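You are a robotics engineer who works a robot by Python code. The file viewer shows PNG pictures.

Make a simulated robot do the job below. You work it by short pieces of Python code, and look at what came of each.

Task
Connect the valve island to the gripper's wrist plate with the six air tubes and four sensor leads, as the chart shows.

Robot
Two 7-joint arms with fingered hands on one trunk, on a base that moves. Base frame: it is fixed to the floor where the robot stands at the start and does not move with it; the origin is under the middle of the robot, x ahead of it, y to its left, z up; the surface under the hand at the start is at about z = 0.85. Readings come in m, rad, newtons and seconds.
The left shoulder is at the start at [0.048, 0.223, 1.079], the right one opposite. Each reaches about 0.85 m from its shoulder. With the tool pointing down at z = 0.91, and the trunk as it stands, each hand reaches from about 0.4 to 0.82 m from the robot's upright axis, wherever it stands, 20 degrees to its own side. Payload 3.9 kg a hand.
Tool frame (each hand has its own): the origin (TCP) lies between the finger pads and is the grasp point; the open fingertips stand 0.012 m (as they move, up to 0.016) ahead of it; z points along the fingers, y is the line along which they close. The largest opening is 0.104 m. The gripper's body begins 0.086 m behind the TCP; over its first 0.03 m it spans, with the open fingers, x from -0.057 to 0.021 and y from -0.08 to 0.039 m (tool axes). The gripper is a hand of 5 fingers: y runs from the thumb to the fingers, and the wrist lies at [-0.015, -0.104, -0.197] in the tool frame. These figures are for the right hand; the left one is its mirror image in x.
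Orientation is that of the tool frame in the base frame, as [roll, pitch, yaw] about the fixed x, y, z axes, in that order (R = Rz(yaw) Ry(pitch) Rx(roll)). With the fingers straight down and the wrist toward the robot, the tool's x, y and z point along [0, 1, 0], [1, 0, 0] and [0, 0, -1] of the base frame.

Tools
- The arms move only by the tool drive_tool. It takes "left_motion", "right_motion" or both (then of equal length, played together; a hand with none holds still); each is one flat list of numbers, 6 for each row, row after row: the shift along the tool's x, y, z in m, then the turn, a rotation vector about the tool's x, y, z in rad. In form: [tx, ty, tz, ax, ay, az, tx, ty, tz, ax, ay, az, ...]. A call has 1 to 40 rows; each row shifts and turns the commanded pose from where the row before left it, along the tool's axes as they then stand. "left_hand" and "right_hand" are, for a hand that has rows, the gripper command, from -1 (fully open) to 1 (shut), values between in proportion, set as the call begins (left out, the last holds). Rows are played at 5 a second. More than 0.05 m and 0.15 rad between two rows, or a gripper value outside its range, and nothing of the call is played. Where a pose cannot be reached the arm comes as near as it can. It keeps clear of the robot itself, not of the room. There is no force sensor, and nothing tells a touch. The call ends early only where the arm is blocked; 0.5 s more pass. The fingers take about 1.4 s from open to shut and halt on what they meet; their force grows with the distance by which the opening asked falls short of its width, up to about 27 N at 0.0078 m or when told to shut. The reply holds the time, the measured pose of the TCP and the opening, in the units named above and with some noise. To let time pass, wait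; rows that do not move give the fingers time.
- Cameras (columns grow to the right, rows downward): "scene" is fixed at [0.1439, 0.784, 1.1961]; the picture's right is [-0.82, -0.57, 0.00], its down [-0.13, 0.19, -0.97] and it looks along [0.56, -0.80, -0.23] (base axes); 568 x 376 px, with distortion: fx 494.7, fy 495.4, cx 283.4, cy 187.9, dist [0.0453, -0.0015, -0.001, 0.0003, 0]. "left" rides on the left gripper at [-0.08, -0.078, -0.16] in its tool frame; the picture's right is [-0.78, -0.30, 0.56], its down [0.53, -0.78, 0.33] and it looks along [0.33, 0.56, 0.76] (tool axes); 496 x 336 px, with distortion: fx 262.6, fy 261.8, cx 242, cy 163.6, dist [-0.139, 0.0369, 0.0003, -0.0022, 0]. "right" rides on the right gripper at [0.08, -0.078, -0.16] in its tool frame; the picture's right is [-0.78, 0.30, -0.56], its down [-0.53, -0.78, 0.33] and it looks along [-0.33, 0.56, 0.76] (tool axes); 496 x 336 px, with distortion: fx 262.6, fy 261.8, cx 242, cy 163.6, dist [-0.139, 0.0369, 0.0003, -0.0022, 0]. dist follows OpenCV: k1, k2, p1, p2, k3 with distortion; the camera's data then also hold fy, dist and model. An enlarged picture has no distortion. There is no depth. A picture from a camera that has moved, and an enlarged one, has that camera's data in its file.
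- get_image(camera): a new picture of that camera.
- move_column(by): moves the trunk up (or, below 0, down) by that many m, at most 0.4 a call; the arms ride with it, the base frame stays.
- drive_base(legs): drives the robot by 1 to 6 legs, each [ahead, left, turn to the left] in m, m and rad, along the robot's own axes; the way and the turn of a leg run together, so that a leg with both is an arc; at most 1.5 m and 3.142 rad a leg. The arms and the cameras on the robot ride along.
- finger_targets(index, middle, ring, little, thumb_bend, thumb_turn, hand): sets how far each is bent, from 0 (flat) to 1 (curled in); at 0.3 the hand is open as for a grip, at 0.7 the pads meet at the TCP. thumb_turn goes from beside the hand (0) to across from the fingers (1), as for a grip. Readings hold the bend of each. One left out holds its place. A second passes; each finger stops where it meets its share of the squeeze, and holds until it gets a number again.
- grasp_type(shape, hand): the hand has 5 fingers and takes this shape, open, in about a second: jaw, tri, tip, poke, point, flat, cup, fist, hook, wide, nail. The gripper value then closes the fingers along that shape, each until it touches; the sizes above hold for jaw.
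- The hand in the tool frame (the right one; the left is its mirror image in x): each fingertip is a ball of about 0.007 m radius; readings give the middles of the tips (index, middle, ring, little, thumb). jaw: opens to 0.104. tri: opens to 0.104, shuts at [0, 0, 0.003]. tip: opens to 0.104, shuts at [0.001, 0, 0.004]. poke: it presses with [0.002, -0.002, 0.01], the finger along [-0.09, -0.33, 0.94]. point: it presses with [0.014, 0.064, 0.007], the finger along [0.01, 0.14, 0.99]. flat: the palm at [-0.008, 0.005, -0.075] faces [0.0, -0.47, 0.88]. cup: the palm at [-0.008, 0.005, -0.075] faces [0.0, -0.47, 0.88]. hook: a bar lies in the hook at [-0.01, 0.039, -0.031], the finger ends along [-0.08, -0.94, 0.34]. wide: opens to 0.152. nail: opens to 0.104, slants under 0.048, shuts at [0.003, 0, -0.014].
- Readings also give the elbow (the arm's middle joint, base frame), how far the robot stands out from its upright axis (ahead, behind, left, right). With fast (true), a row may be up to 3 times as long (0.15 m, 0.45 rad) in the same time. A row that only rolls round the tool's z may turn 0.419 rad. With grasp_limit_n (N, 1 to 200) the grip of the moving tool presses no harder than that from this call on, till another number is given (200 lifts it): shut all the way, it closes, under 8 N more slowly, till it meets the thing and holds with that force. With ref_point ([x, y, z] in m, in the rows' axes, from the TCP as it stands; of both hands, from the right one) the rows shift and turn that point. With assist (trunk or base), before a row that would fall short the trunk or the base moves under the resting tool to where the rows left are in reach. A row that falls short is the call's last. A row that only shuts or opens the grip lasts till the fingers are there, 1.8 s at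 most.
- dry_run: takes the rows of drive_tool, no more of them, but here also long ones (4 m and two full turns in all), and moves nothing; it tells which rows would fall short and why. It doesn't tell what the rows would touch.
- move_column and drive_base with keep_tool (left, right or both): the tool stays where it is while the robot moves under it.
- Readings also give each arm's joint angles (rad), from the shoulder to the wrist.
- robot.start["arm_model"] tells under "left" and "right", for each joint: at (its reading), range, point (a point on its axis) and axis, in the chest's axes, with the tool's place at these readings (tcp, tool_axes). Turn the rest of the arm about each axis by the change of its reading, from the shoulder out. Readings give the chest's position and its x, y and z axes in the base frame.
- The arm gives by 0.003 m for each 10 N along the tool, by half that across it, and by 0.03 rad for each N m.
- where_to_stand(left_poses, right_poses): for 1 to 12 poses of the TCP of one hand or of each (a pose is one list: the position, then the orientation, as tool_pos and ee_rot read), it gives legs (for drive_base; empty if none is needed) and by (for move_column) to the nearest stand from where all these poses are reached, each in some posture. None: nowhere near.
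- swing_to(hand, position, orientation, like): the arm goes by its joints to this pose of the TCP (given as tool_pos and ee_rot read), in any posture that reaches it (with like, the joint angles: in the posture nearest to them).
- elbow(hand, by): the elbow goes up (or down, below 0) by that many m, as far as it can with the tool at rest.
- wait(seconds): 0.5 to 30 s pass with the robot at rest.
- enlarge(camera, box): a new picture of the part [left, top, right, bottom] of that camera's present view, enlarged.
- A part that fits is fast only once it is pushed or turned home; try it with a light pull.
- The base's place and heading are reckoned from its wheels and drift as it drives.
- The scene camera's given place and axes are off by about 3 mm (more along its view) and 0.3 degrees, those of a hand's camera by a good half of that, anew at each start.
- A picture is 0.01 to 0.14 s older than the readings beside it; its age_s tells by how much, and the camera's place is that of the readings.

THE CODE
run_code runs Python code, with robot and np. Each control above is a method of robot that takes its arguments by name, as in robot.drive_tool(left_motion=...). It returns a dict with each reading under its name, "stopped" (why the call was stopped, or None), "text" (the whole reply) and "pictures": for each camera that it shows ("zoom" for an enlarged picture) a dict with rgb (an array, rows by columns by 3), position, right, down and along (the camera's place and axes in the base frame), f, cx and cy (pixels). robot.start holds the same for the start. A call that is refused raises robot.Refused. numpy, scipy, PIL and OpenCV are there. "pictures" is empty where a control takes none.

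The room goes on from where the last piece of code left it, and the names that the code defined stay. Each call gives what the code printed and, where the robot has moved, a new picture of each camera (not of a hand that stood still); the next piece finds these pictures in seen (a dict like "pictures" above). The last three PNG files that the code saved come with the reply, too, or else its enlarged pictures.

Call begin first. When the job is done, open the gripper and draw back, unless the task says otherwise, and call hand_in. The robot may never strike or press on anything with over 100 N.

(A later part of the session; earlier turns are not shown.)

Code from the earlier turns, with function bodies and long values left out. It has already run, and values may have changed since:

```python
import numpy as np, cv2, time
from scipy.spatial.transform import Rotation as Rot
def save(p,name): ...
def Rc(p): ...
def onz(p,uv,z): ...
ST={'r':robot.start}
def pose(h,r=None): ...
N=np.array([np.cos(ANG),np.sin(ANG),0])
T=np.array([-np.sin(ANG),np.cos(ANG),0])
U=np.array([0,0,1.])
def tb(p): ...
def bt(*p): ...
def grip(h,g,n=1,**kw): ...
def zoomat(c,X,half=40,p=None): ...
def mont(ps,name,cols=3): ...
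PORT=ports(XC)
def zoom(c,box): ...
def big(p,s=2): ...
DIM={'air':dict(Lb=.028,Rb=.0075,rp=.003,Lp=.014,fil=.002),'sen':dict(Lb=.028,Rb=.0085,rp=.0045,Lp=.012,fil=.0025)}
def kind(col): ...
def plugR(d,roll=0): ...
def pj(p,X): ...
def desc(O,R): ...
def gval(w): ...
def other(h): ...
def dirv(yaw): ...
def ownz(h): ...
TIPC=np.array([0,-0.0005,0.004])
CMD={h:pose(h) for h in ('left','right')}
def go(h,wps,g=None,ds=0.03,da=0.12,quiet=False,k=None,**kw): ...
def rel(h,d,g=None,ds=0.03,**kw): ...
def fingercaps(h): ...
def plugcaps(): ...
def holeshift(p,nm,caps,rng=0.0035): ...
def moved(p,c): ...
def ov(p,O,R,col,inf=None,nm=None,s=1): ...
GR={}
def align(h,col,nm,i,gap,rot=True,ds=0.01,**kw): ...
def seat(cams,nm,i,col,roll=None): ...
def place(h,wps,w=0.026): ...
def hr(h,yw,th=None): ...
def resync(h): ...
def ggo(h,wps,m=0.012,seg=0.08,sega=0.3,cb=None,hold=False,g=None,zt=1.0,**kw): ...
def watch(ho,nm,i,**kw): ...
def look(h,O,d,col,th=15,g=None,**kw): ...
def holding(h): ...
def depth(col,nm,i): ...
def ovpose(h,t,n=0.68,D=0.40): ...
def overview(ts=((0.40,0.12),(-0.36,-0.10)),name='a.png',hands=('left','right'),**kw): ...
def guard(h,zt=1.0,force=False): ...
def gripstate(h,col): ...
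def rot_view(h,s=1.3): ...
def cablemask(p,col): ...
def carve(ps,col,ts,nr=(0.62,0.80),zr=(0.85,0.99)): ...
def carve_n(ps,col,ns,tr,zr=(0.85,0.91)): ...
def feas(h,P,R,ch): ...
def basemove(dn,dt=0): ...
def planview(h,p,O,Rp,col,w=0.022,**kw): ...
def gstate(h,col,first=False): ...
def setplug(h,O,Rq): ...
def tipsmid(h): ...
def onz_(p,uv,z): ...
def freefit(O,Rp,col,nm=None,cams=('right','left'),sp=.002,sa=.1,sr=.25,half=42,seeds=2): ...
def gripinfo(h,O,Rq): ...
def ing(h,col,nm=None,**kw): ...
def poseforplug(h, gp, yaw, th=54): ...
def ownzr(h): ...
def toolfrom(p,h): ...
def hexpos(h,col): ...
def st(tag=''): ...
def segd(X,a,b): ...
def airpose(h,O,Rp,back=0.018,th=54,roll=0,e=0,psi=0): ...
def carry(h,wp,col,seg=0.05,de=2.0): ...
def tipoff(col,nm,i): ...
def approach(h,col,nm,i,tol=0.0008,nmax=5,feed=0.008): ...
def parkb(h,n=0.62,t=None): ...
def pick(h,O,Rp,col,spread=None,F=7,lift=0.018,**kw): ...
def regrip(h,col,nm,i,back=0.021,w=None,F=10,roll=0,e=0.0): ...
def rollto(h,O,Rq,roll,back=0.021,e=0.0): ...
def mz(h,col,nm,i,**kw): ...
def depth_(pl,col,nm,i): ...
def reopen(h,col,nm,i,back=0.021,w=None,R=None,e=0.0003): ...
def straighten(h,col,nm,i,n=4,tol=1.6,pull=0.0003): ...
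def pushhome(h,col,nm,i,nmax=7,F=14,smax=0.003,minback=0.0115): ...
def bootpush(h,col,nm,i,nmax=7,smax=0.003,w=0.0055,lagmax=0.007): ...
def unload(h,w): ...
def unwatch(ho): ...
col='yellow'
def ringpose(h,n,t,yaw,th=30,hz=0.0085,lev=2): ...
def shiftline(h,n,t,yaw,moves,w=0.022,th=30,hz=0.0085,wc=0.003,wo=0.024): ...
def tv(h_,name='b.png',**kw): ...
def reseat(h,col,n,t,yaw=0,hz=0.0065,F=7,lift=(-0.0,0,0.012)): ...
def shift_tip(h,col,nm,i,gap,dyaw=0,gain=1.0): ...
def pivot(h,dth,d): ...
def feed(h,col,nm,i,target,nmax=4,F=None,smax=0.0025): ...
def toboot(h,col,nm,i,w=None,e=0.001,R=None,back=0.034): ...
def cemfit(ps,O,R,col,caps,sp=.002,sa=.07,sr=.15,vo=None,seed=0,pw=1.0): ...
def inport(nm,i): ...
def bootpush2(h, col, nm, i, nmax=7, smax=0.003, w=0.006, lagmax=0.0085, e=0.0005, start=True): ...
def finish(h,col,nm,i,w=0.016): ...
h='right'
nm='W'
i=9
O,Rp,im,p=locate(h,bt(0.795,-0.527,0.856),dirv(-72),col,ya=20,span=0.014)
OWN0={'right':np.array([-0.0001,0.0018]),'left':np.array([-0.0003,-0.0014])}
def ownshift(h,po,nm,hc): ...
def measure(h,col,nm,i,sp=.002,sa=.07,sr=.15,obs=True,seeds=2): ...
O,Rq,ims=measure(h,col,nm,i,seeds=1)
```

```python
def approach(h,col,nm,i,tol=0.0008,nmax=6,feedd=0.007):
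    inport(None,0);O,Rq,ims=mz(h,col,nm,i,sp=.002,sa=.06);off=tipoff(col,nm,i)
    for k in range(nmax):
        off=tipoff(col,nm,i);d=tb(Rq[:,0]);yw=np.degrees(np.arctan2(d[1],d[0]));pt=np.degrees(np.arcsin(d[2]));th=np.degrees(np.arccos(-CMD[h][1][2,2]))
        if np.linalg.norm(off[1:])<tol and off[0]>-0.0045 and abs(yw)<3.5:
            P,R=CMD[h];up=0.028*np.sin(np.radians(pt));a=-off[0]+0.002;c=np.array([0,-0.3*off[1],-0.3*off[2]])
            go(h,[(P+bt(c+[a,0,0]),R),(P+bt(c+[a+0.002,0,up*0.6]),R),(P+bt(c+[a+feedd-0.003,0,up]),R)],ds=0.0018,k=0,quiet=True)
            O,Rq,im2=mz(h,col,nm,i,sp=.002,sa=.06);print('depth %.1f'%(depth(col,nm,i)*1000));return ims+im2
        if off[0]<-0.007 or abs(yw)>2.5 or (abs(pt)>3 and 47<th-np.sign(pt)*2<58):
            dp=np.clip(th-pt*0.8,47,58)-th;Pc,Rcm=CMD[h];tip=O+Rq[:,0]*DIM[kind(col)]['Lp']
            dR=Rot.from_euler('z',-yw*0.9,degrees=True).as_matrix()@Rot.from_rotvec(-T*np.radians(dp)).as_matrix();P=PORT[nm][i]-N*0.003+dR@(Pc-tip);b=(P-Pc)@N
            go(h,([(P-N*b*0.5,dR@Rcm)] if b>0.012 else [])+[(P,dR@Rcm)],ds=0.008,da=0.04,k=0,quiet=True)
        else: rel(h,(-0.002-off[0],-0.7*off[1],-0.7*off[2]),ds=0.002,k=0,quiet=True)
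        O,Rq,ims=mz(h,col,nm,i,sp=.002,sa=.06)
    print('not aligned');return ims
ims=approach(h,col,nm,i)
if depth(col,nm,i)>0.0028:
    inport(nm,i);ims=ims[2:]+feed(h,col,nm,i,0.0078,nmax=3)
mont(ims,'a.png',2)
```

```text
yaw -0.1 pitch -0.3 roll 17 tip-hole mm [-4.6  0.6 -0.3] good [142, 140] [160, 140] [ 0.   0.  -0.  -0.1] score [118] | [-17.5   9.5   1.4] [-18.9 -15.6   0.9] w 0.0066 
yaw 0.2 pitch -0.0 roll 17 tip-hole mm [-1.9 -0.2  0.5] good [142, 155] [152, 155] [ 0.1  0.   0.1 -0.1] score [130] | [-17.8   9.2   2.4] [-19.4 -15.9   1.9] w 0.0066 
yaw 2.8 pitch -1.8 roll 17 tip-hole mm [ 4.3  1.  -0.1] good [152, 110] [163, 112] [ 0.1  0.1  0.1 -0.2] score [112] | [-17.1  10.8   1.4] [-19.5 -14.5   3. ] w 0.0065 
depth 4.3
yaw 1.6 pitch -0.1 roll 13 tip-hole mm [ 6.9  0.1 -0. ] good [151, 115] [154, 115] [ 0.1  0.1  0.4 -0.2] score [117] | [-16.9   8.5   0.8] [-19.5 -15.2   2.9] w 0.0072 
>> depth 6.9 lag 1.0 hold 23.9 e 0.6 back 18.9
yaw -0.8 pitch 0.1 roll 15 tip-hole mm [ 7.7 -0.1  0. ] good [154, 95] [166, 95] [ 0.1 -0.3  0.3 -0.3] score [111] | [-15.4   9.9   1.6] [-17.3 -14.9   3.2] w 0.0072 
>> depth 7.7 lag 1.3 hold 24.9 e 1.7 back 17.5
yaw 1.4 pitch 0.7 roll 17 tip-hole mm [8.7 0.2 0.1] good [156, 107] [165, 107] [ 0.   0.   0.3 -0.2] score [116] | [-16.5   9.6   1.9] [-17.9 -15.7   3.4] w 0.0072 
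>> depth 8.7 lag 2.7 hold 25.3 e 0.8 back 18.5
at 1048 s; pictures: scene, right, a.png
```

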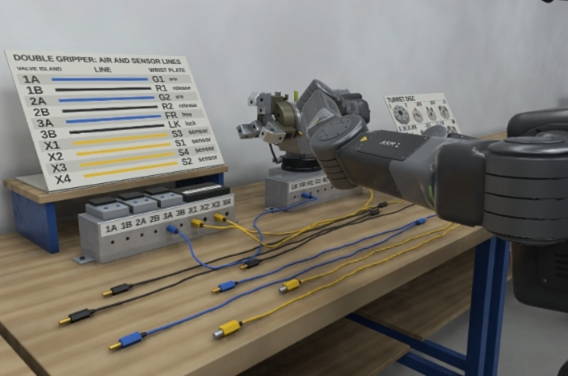

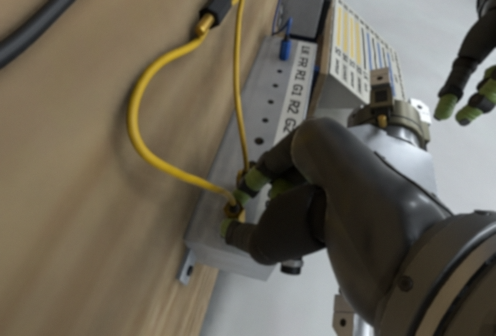

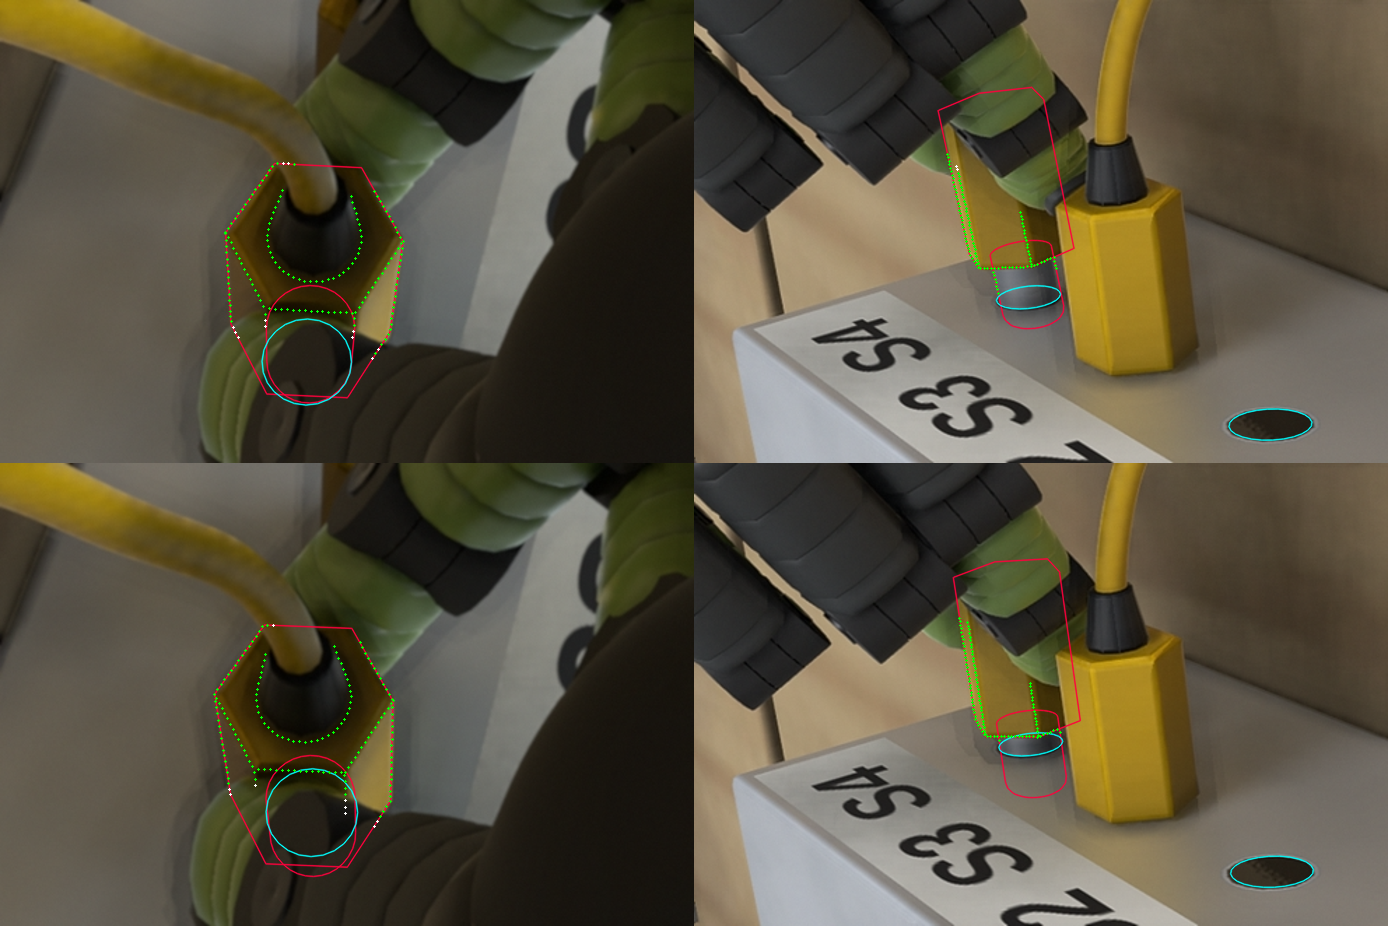

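```python
def backoff(h,col,nm,i,w=None,e=0.0003):
    O,Rq,_=ST['plug'];w=w or (0.0185 if col=='yellow' else 0.0165);X=PORT[nm][i];sg=1 if h=='left' else -1
    P,_=pose(h);Pm=P*0.5+CMD[h][0]*0.5;Pm=Pm-N*max(0,(Pm-P)@N)
    go(h,[(Pm,CMD[h][1])],g=gval(w),k=0,quiet=True,grasp_limit_n=5);grip(h,gval(w),2)
    R=hr(h,0);tg=X+N*((O-X)@N-0.035)+U*e
    go(h,[(tg-R@TIPC,R)],ds=0.004,da=0.05,k=0,quiet=True)
    inport(nm,i);setplug(h,O,Rq);O,Rq,ims=mz(h,col,nm,i)
    if ST['score']<50: mont(ims,'a.png');raise RuntimeError('plug not seen')
    return ims
def bootpush3(h,col,nm,i,nmax=7,smax=0.003,w=0.006,lagmax=0.0088,e=0.0003):
    O,Rq,_=ST['plug'];X=PORT[nm][i]
    # centre on the boot where it really is
    Pp,Rp_=toolfrom(ownz(h),h);Pp=Pp-Rc(ownz(h))[:,:2]@OWN0[h]
    bo=O-Rq[:,0]*0.034;d=tb(bo-(Pp+Rp_@TIPC));d[1]=tb(bo-(CMD[h][0]+CMD[h][1]@TIPC))[1];d[2]=tb(bo-(CMD[h][0]+CMD[h][1]@TIPC))[2]+e
    print('to boot',(d*1000).round(1));rel(h,np.clip(d,-0.003,0.003)*[0.5,0.7,0.7],g=gval(w),ds=0.003,k=0,quiet=True,grasp_limit_n=4);grip(h,gval(w),3)
    setplug(h,O,Rq);mz(h,col,nm,i)
    return bootpush2(h,col,nm,i,nmax,smax,w,lagmax,e,start=False)
ims=backoff(h,col,nm,i);ims+=bootpush3(h,col,nm,i);mont(ims,'a.png',2)
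```

```text
yaw 2.5 pitch 0.9 roll 17 tip-hole mm [9.1 0.3 0.1] good [81, 208] [120, 208] [ 0.1  0.6  0.5 -0.3] score [125] | [-34.6  20.2   1.5] [-36.1 -15.8   2.5] w 0.0163 
to boot [ 2.9 -1.8 -0.6]
yaw -1.8 pitch 0.7 roll 17 tip-hole mm [ 8.7 -0.2  0.1] good [15, 209] [23, 217] [ 0.3 -0.1  0.5 -0.2] score [89] | [-35.2   6.9   1.7] [-35.1 -11.5   1.5] w 0.0035 
yaw -1.9 pitch 1.0 roll 17 tip-hole mm [ 8.6 -0.2  0.1] good [21, 176] [24, 177] [-0.1 -0.2  0.5 -0.2] score [82] | [-32.2   7.6   1.6] [-32.7 -11.1   0.9] w 0.0021 
>> remaining 4.4 lag 1.8 hold 18.7 tips t -0.7 z -0.7 back 33.7
yaw -2.4 pitch 1.2 roll 18 tip-hole mm [ 8.7 -0.3  0.1] good [22, 156] [34, 157] [ 0.1 -0.1  0.5 -0.1] score [75] | [-30.9   6.3   1.3] [-31.7 -12.9  -0.2] w 0.0021 
>> remaining 4.3 lag 1.9 hold 19.3 tips t -1.4 z -1.2 back 31.1
right at [ 0.8105 -0.3575  0.8905] err mm [ 5.2  0.7 -0.1] deg [ 0.2 -0.3  0.1] w 0.0023
yaw -3.2 pitch 1.0 roll 19 tip-hole mm [ 9.1 -0.4  0.1] good [22, 152] [37, 154] [ 0.2 -0.2  0.6 -0.2] score [71] | [-29.7   6.5   2.6] [-30.  -12.7   1.2] w 0.0023 
>> remaining 3.9 lag 5.2 hold 19.2 tips t -0.6 z 0.3 back 31.6
right at [ 0.8149 -0.3576  0.8886] err mm [3.8 1.4 1.9] deg [ 0.2 -0.3  0.1] w 0.0025
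yaw -3.6 pitch 2.6 roll 24 tip-hole mm [12.4 -0.6  0.5] good [14, 107] [24, 107] [ 0.  -0.2  0.7  0.1] score [54, 54] | [-28.6   7.5   2.3] [-29.8 -10.6   1. ] w 0.0025 
>> remaining 0.5 lag 3.8 hold 18.2 tips t -1.3 z -1.7 back 30.2
at 1056 s; pictures: scene, right, a.png
```

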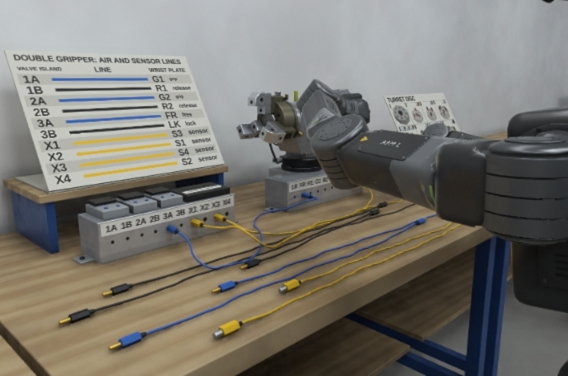

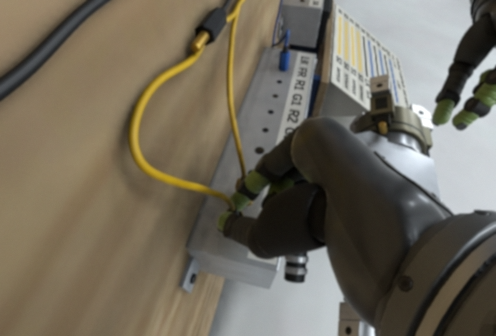

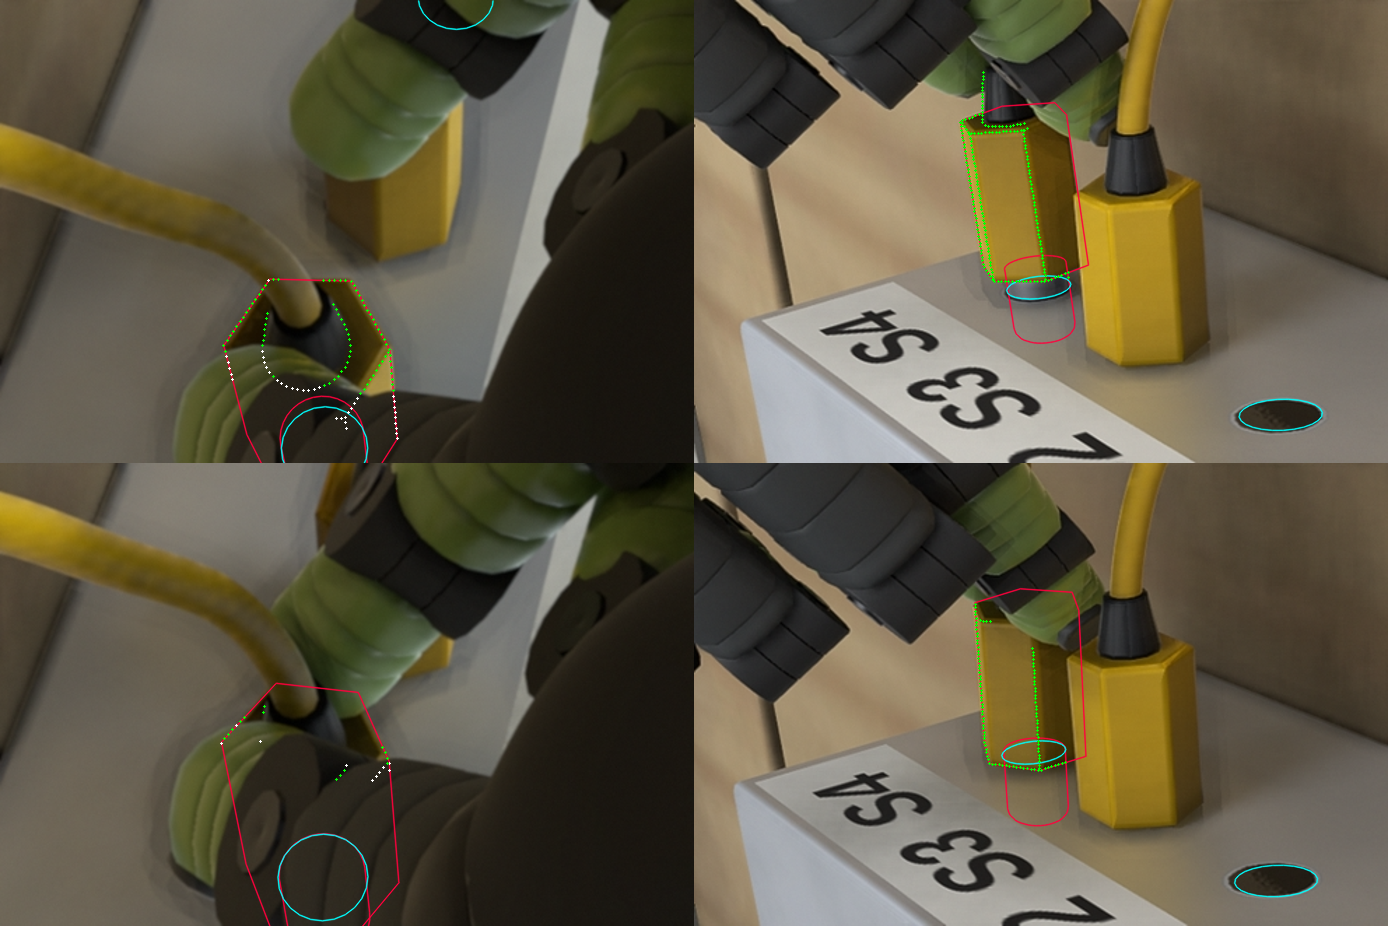

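```python
rel(h,(0.002,-0.0005,0),ds=0.002,k=0)
ims=finish(h,col,nm,i,w=0.014);ims+=seat([h,other(h)],'W',8,'yellow');mont(ims,'a.png',2)
```

```text
right at [ 0.8152 -0.3583  0.8905] err mm [ 5.5  1.5 -0. ] deg [ 0.1 -0.5  0.1] w 0.0025
right (array([-1.3,  1.9]), [7])
left (array([-1.9, -0.4]), [7])
W 9 O [ 0.8481 -0.3573  0.8865] yaw -1.7 pitch -0.1 roll 22 front-face mm [ 0.1  0.2 -0.3] [193, 186] [204, 188] [ 0.1  0.1  0.1 -0.1]
right (array([-1.2,  2. ]), [7])
left (array([-1.8, -0.5]), [6, 7])
W 8 O [ 0.8474 -0.3271  0.8867] yaw -2.3 pitch 0.7 roll -1 front-face mm [-0.5  0.3 -0.1] [243, 277] [249, 297] [-0.  -0.1  0.   0. ]
at 1061 s; pictures: scene, right, a.png
```

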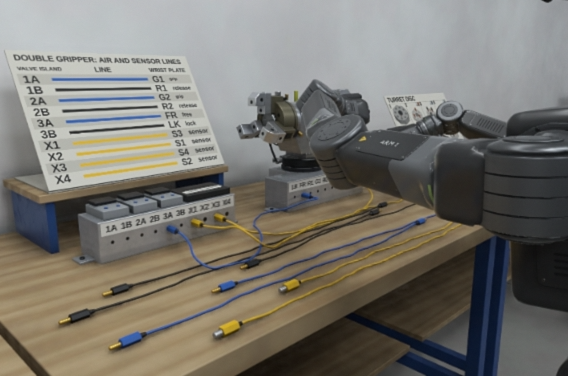

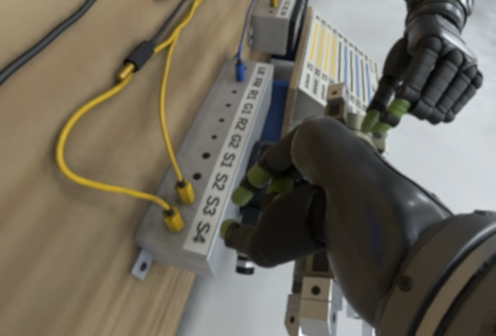

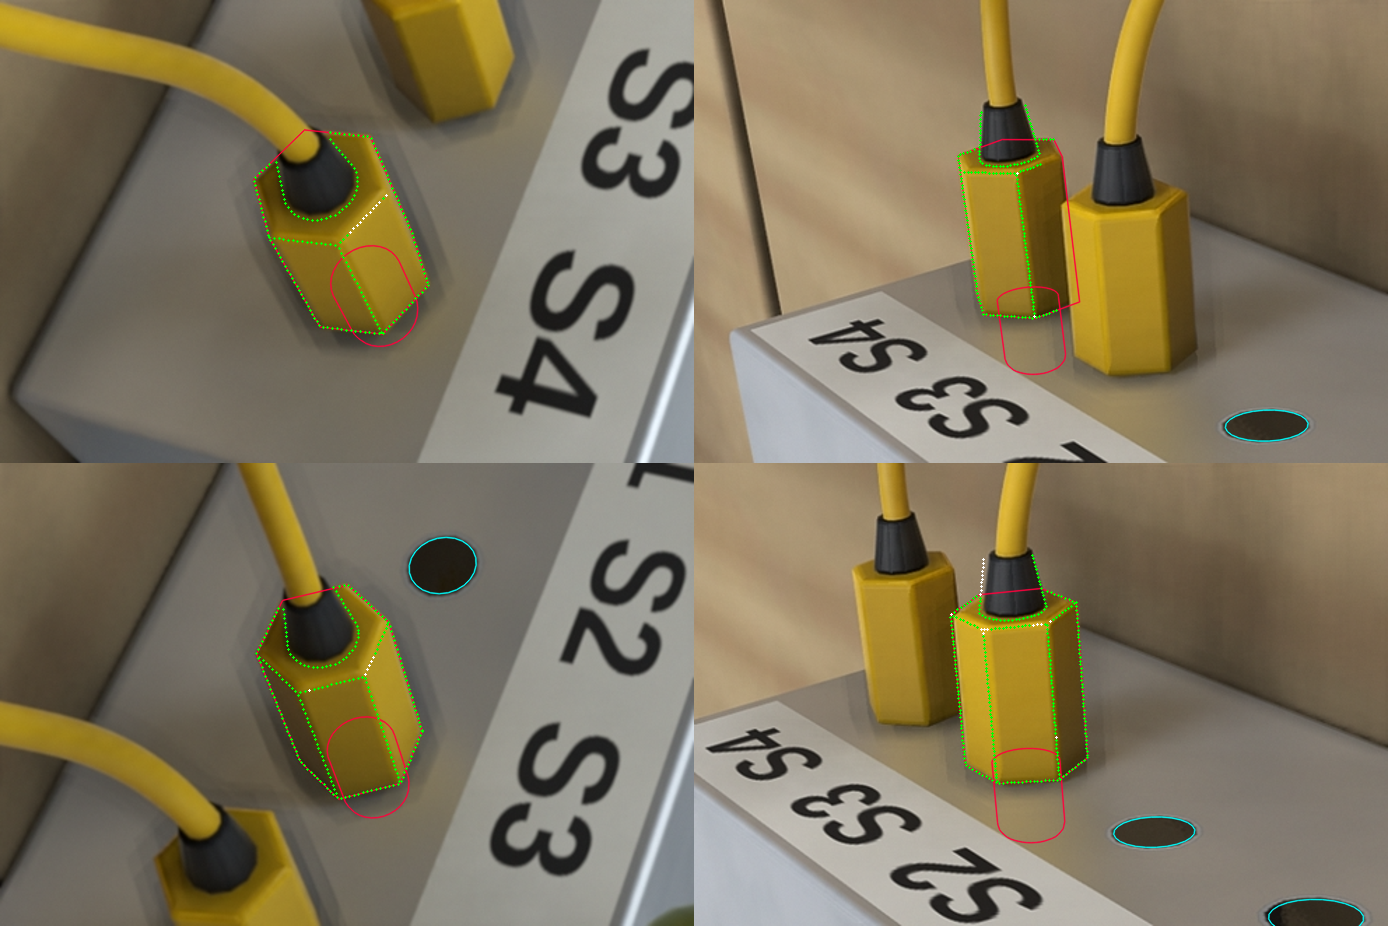

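```python
unwatch('left');parkb('right',0.7,-0.33)
ps=overview()
```

```text
at 1086 s; pictures: scene, right, left, a.png
```

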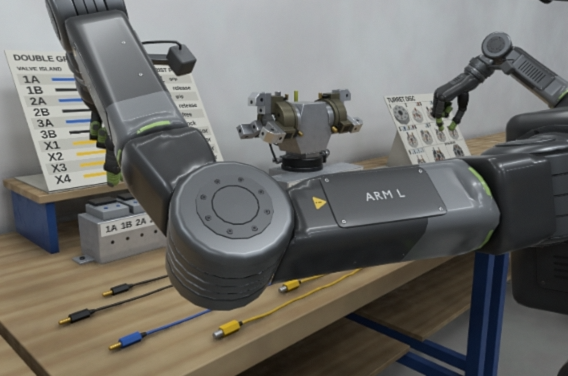

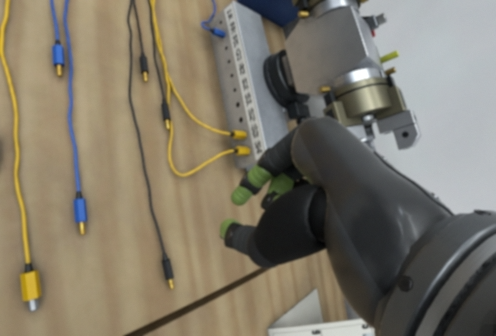

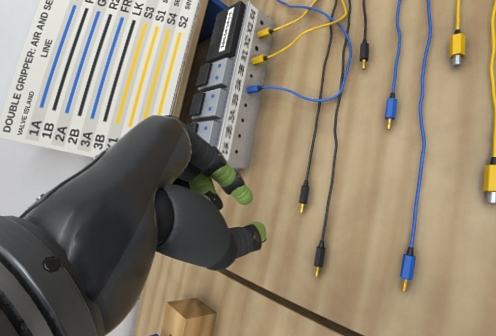

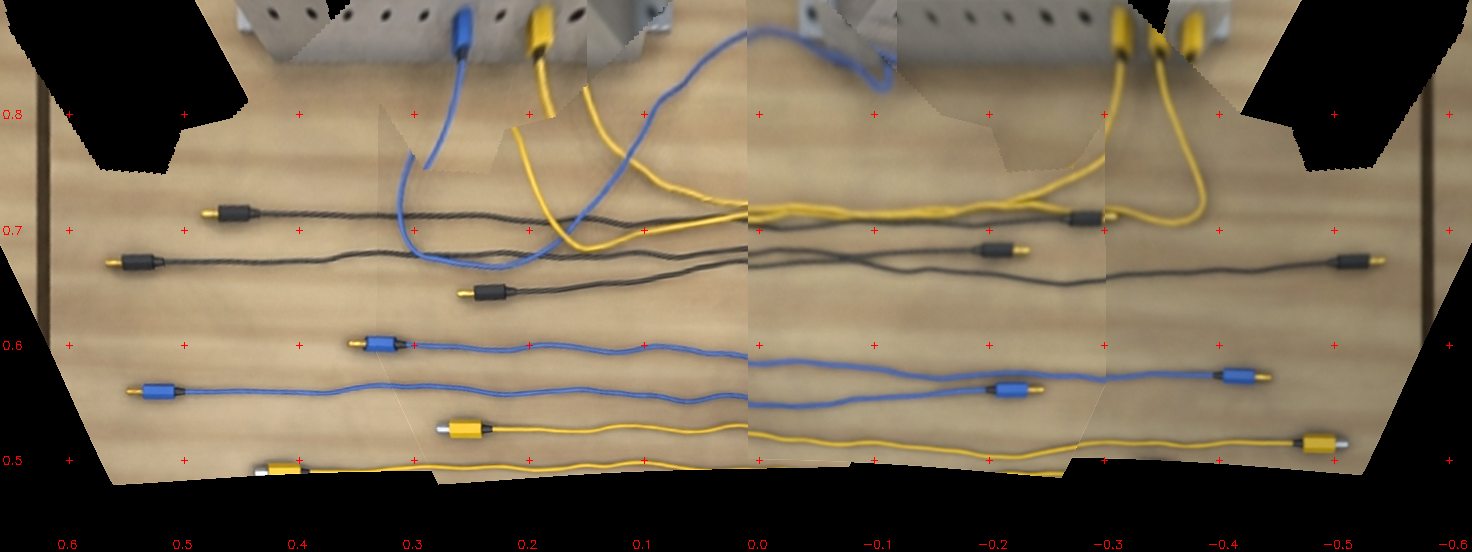

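```python
h='right';col='black'
O,Rp,im,p=look(h,bt(0.711,-0.297,0.855),dirv(-90),col,g=gval(0.024),ya=12)
p2=zoomat(h,O-0.013*Rp[:,0],80)
mont([im,planview(h,p2,O,Rp,col,w=0.02)],'a.png')
```

```text
O [ 0.7127 -0.2993  0.855 ] yaw -90.0 pitch 0.0 roll 0 [116] 112 0.02 moved 0.3
at 1091 s; pictures: scene, right, a.png
```

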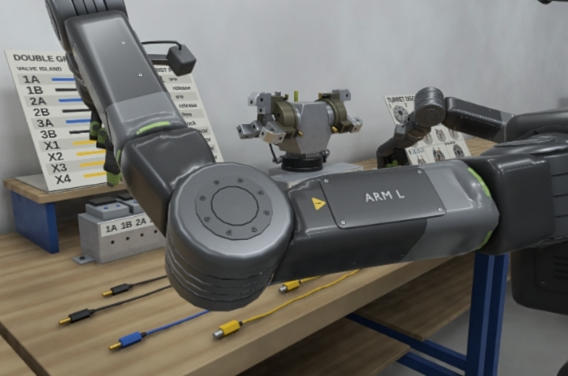

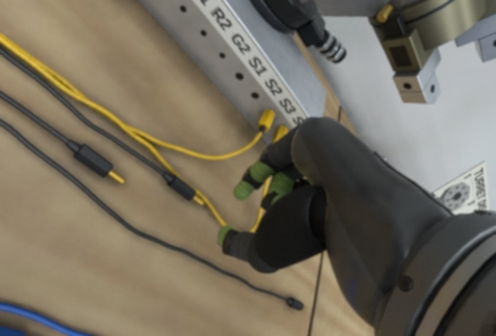

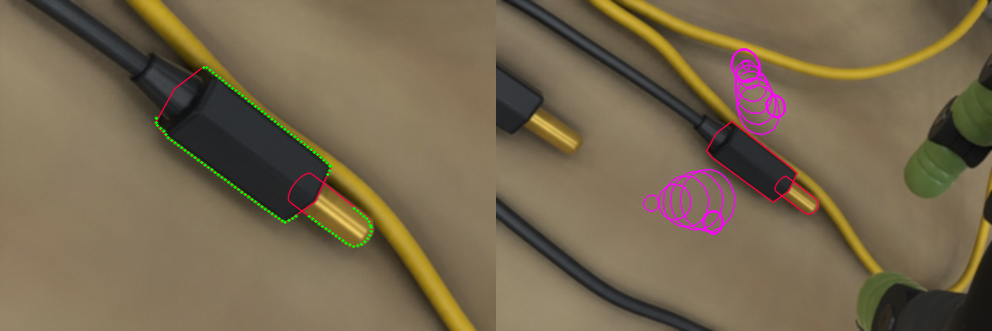

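```python
for uv in ((140,0),(175,38),(215,80),(330,165),(385,230),(430,295)): print(tb(onz(p,uv,0.851)))
pick(h,O,Rp,col,w=0.022,back=0.017,hz=0.0045,psi=6,lift=0.012,F=6)
save(rot_view(h),'b.png')
```

```text
[ 0.7239 -0.2599  0.851 ]
[ 0.7224 -0.2683  0.851 ]
[ 0.7208 -0.278   0.851 ]
[ 0.7215 -0.305   0.851 ]
[ 0.7181 -0.3211  0.851 ]
[ 0.7132 -0.3359  0.851 ]
clear [('W8b', (78.0, 14)), ('W8', (89.7, 14))] cam [ 0.6153 -0.1106  0.8835]
right at [ 0.7126 -0.2791  0.8592] err mm [ 0.2  0.1 -3.3] deg [-0.1  0.4  0.2] w 0.0195
[ 0.7307 -0.2806  0.8577] [ 0.6942 -0.2845  0.8577] [1.428, 0.726, -1.513, 1.794, 0.253, -1.717, 0.607]
open: e 1.5 flat -25 pitch -0 yaw -7
closed: e 2.8 flat -25 pitch -4 yaw -8
hold 0.0233
lifted: e 2.9 flat 20 pitch -3 yaw -6
at 1099 s; pictures: scene, right, a.png, b.png
```

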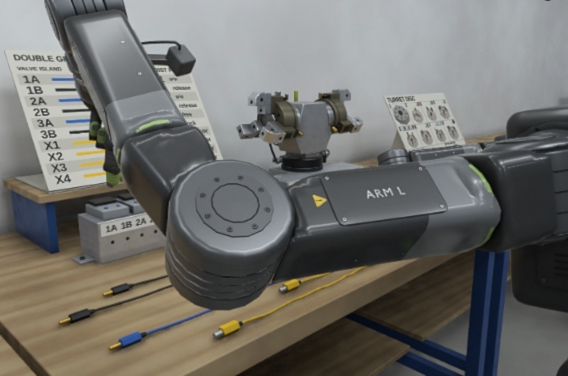

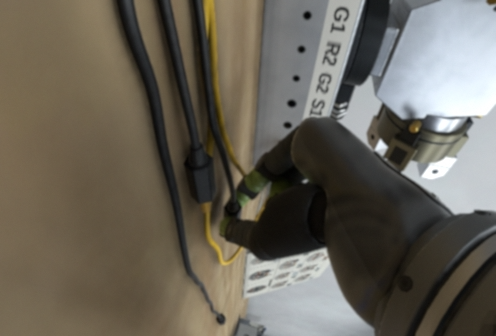

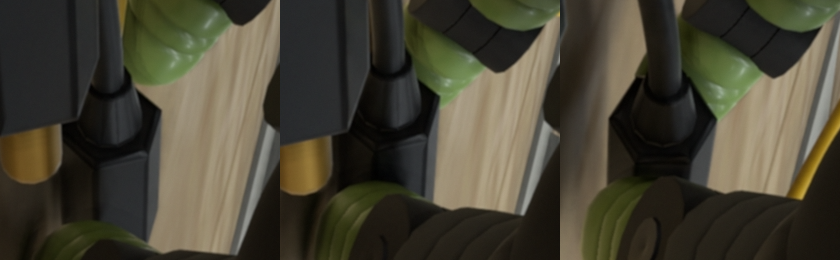

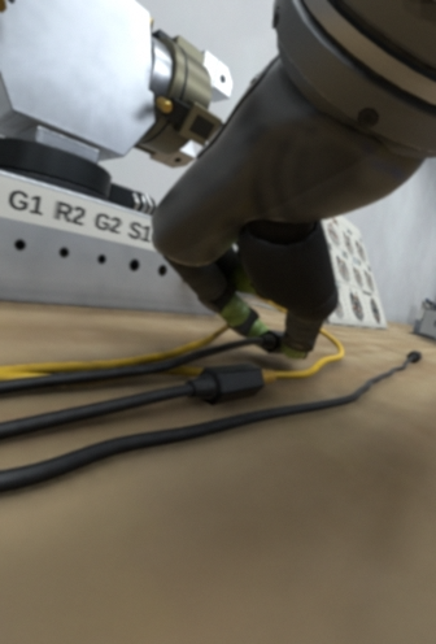

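```python
def anvil(h,col,n,t,yaw,top=0.004,et=0.0005,F=6,lift=0.012,eases=(3,2,1.3),goal=1.2):
    # rest the plug's grip point on something `top` high, at (n,t), the plug heading yaw
    ims=[];o,r=GR[h];hy=np.degrees(np.arcsin(r[1,0]))*(1 if h=='right' else -1)
    R=hr(h,yaw-hy);ax=0.8548+(0.001 if col=='yellow' else 0)+top
    gp=o-r[:,0]*0.018;P=bt(n,t,0)-R@gp;P[2]=ax+et-(R@TIPC)[2]
    def s_(tag):
        s=hexpos(h,col);ims.append(s[4]);print(tag,'z %.4f cmd %.4f'%(ST['tz'],CMD[h][0][2]),'e %.1f flat %.0f pitch %.0f yaw %.0f'%s[:4],'hold %.1f'%(holding(h)*1000));return s
    go(h,[(P+U*0.008,R)],ds=0.008,da=0.05,k=0,quiet=True);s_('above')
    go(h,[(P,R)],ds=0.003,k=0,quiet=True);s=s_('down')
    for f in eases:
        if s[0]<goal-0.8: break
        grip(h,1,2,grasp_limit_n=f);s=s_('eased %.1f'%f)
    grip(h,1,2,grasp_limit_n=F);s_('tight')
    rel(h,(0,0,lift),ds=0.005,k=0,quiet=True);s=s_('up');mont(ims,'c.png',7);return s[:4]
anvil(h,col,0.720,-0.289,-89)
```

```text
above z 0.8702 cmd 0.8697 e 2.9 flat 20 pitch -3 yaw -6 hold 23.3
down z 0.8617 cmd 0.8617 e 2.9 flat 18 pitch -2 yaw -4 hold 23.3
eased 3.0 z 0.8618 cmd 0.8617 e 2.9 flat 19 pitch -2 yaw -3 hold 23.3
eased 2.0 z 0.8618 cmd 0.8617 e 2.7 flat 17 pitch -3 yaw -2 hold 23.3
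eased 1.3 z 0.8618 cmd 0.8617 e 3.0 flat 18 pitch -2 yaw -3 hold 23.3
tight z 0.8618 cmd 0.8617 e 2.9 flat 16 pitch -2 yaw -3 hold 23.3
up z 0.8724 cmd 0.8737 e 3.0 flat 16 pitch -3 yaw -3 hold 23.3
at 1105 s; pictures: scene, right, c.png
```

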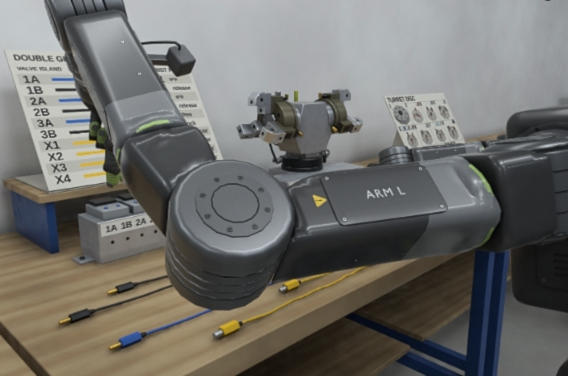

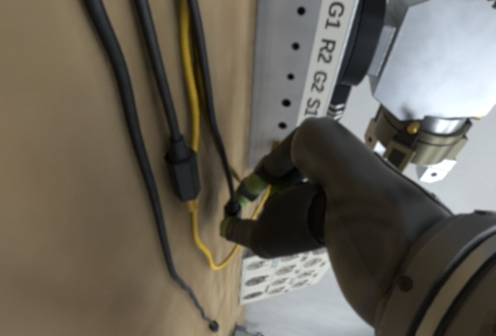

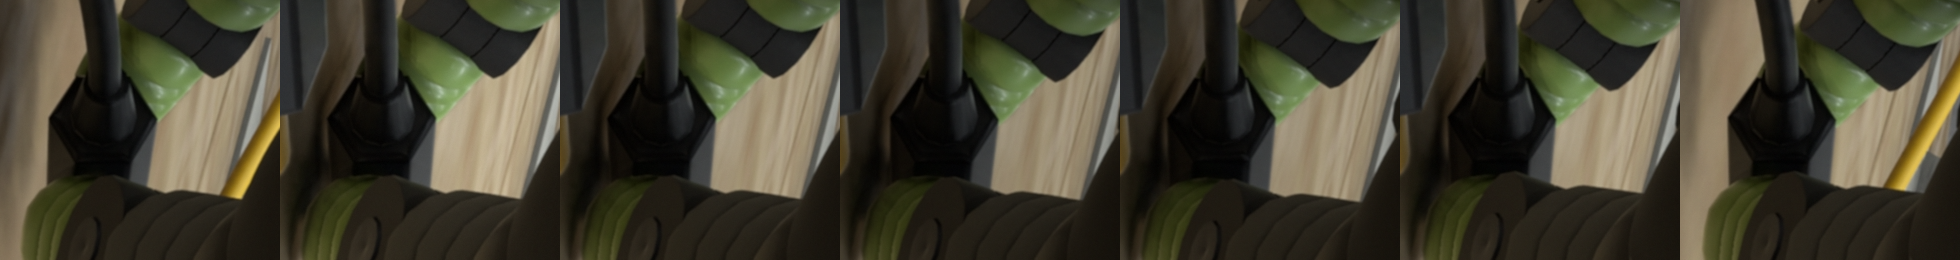

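```python
p=zoom(h,[140,120,260,280]);save(big(p,1.5),'a.png')
m=cablemask(p,'yellow');H,W=m.shape;print(H,W)
for v in range(10,H,H//16):
    u=np.nonzero(m[v])[0]
    if len(u):
        for g in np.split(u,np.nonzero(np.diff(u)>2)[0]+1):
            if len(g)>4: print(v,g.mean().round(),tb(onz(p,(g.mean(),v),0.851)))
```

```text
331 496
10 241.0 [ 0.7098 -0.2012  0.851 ]
30 237.0 [ 0.7062 -0.2047  0.851 ]
50 236.0 [ 0.7038 -0.2094  0.851 ]
170 225.0 [ 0.6874 -0.2395  0.851 ]
190 235.0 [ 0.69  -0.254  0.851]
210 236.0 [ 0.6882 -0.2627  0.851 ]
250 248.0 [ 0.6895 -0.293   0.851 ]
270 266.0 [ 0.6994 -0.332   0.851 ]
290 298.0 [ 0.7345 -0.4404  0.851 ]
at 1105 s; pictures: a.png
```

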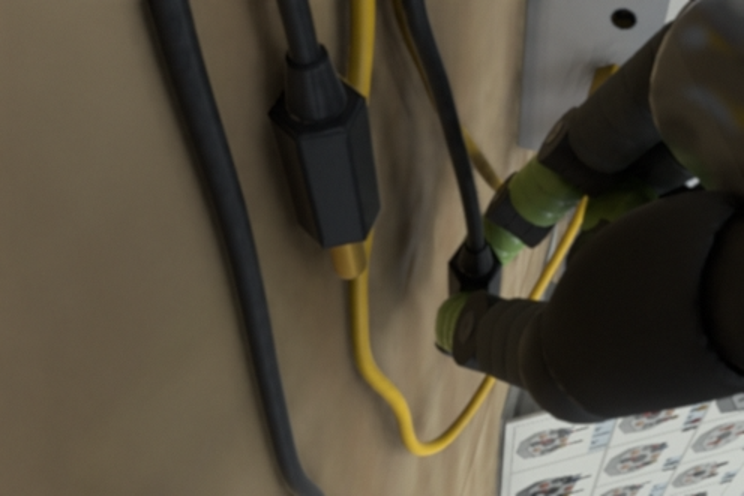

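```python
def overline(h,col,n,t,yaw,dz=0.008,top=0.004):
    o,r=GR[h];hy=np.degrees(np.arcsin(r[1,0]))*(1 if h=='right' else -1);R=hr(h,yaw-hy)
    gp=o-r[:,0]*0.018;P=bt(n,t,0)-R@gp;P[2]=0.8548+top+dz-(R@TIPC)[2]
    go(h,[(P,R)],ds=0.008,da=0.05,k=0,quiet=True)
    p=moved(zoom(h,[180,165,290,260] if h=='right' else [194,165,304,260]),OWN0[h]);im=big(p,1.5).copy();Pp,Rp_=toolfrom(p,h);g=Pp+Rp_@gp;d=dirv(yaw);s=np.cross(U,d)
    for off,c in ((0,(255,0,0)),(0.004,(0,255,255)),(-0.004,(0,255,0))):
        X=np.array([[*(g+s*off+d*a)[:2],0.851] for a in np.linspace(-0.03,0.04,15)]);cv2.polylines(im,[((pj(p,X)+.5)*1.5).astype(np.int32)],False,c,1,cv2.LINE_AA)
    return im
save(overline(h,col,0.690,-0.287,-88,dz=0.014),'a.png')
```

```text
at 1106 s; pictures: scene, right, a.png
```

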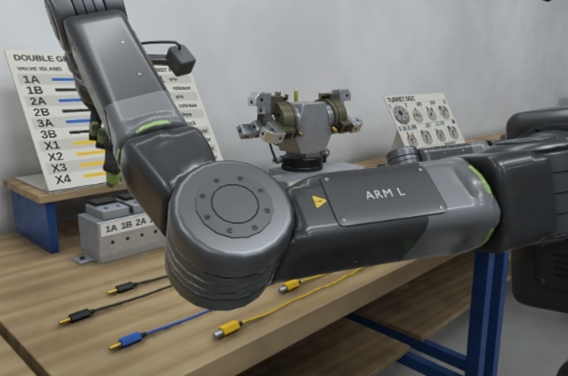

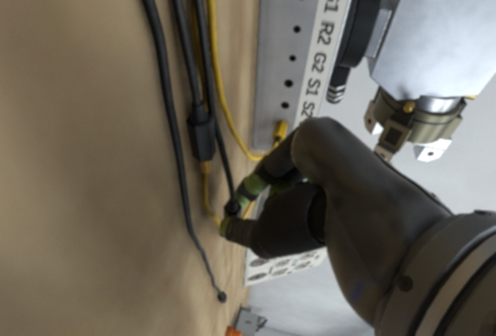

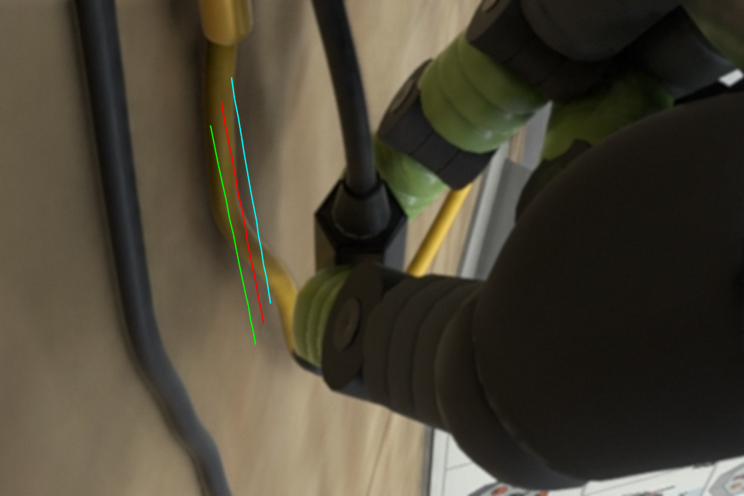

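```python
anvil(h,col,0.6888,-0.285,-88)
```

```text
above z 0.8692 cmd 0.8697 e 2.9 flat 16 pitch -4 yaw -1 hold 23.3
down z 0.8622 cmd 0.8617 e 1.9 flat 12 pitch 2 yaw 0 hold 21.2
eased 3.0 z 0.8612 cmd 0.8617 e 1.5 flat 3 pitch 4 yaw 0 hold 21.2
eased 2.0 z 0.8612 cmd 0.8617 e 1.8 flat 3 pitch 4 yaw 0 hold 23.1
eased 1.3 z 0.8612 cmd 0.8617 e 1.8 flat 9 pitch 4 yaw -1 hold 23.1
tight z 0.8612 cmd 0.8617 e 2.0 flat 9 pitch 4 yaw 0 hold 23.1
up z 0.8722 cmd 0.8737 e 2.7 flat 13 pitch 3 yaw 2 hold 22.8
at 1112 s; pictures: scene, c.png
```

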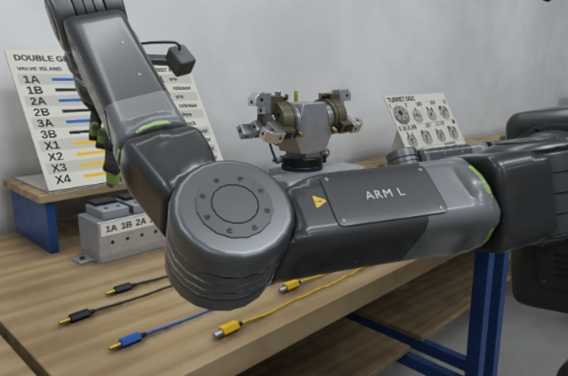

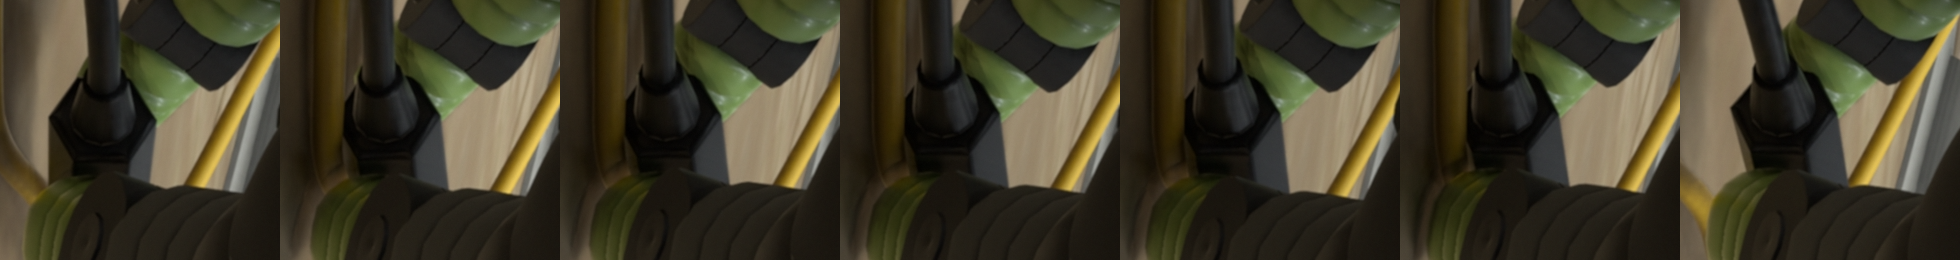

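```python
_hexpos=hexpos
def gam(a,g=0.6): return (255*(a/255.)**g).astype(np.uint8)
def hexpos(h,col):
    s=_hexpos(h,col);return s[:4]+((gam(s[4]) if col=='black' else s[4]),)
anvil(h,col,0.6888,-0.285,-88,et=-0.0022,eases=(3,1.5,1),goal=0.0)
```

```text
above z 0.8651 cmd 0.8670 e 2.4 flat 12 pitch 1 yaw 4 hold 22.8
down z 0.8618 cmd 0.8590 e 1.9 flat 10 pitch 3 yaw 5 hold 21.0
STOPPED: stopped in row 2 (right hand): the arm was blocked; the commanded pose is now the measured one
eased 3.0 z 0.8613 cmd 0.8590 e 1.8 flat 9 pitch 1 yaw 8 hold 22.2
eased 1.5 z 0.8616 cmd 0.8590 e 2.1 flat 8 pitch 1 yaw 7 hold 23.0
eased 1.0 z 0.8616 cmd 0.8590 e 2.0 flat 8 pitch 1 yaw 8 hold 23.0
tight z 0.8617 cmd 0.8590 e 2.6 flat 11 pitch -2 yaw 10 hold 22.4
up z 0.8711 cmd 0.8710 e 3.0 flat 9 pitch -2 yaw 10 hold 22.4
at 1119 s; pictures: scene, right, c.png
```

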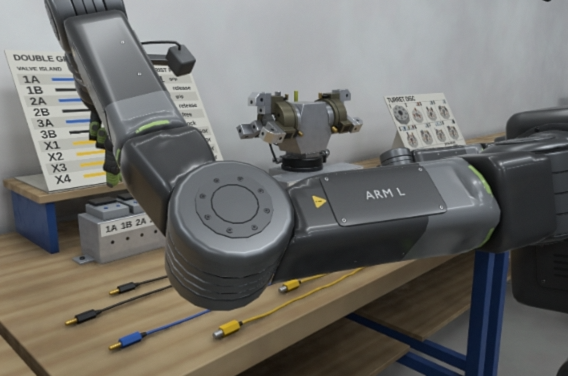

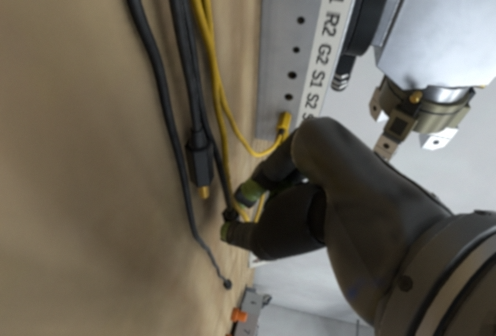

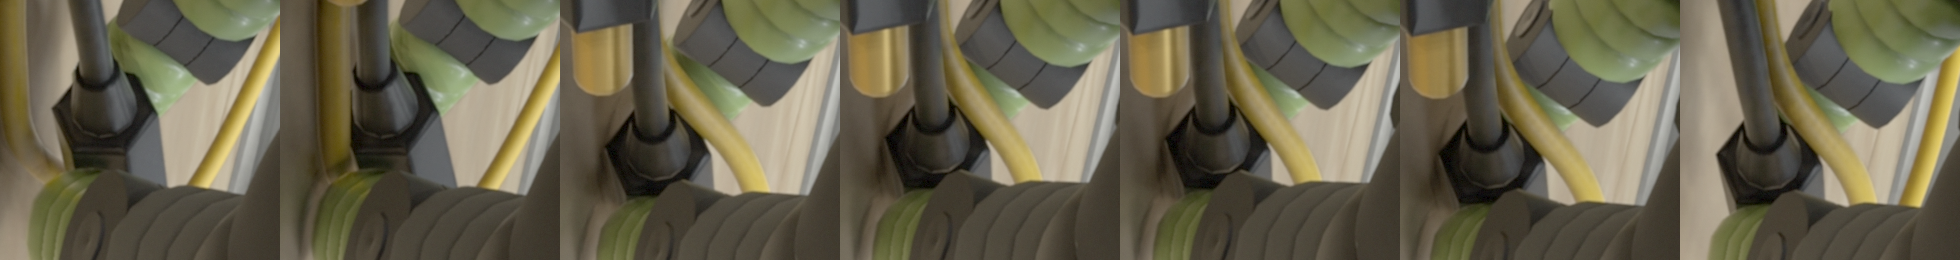

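```python
resync(h);a=rot_view(h);P,R=CMD[h];place(h,[(P-U*0.003,R)],w=0.03);b=rot_view(h)
ggo(h,[ovpose(h,-0.25,n=0.72,D=0.33)],ds=0.04,da=0.14)
save(tv(h,t0=-0.5,t1=0.0,n0=0.6,n1=0.88,s=2800),'b.png');mont([a,b],'a.png')
```

```text
right at [ 0.6863 -0.2837  0.8611] err mm [ 1.9 -0.8  0.8] deg [-0.  -0.1 -0.1] w 0.0
at 1127 s; pictures: scene, right, b.png, a.png
```

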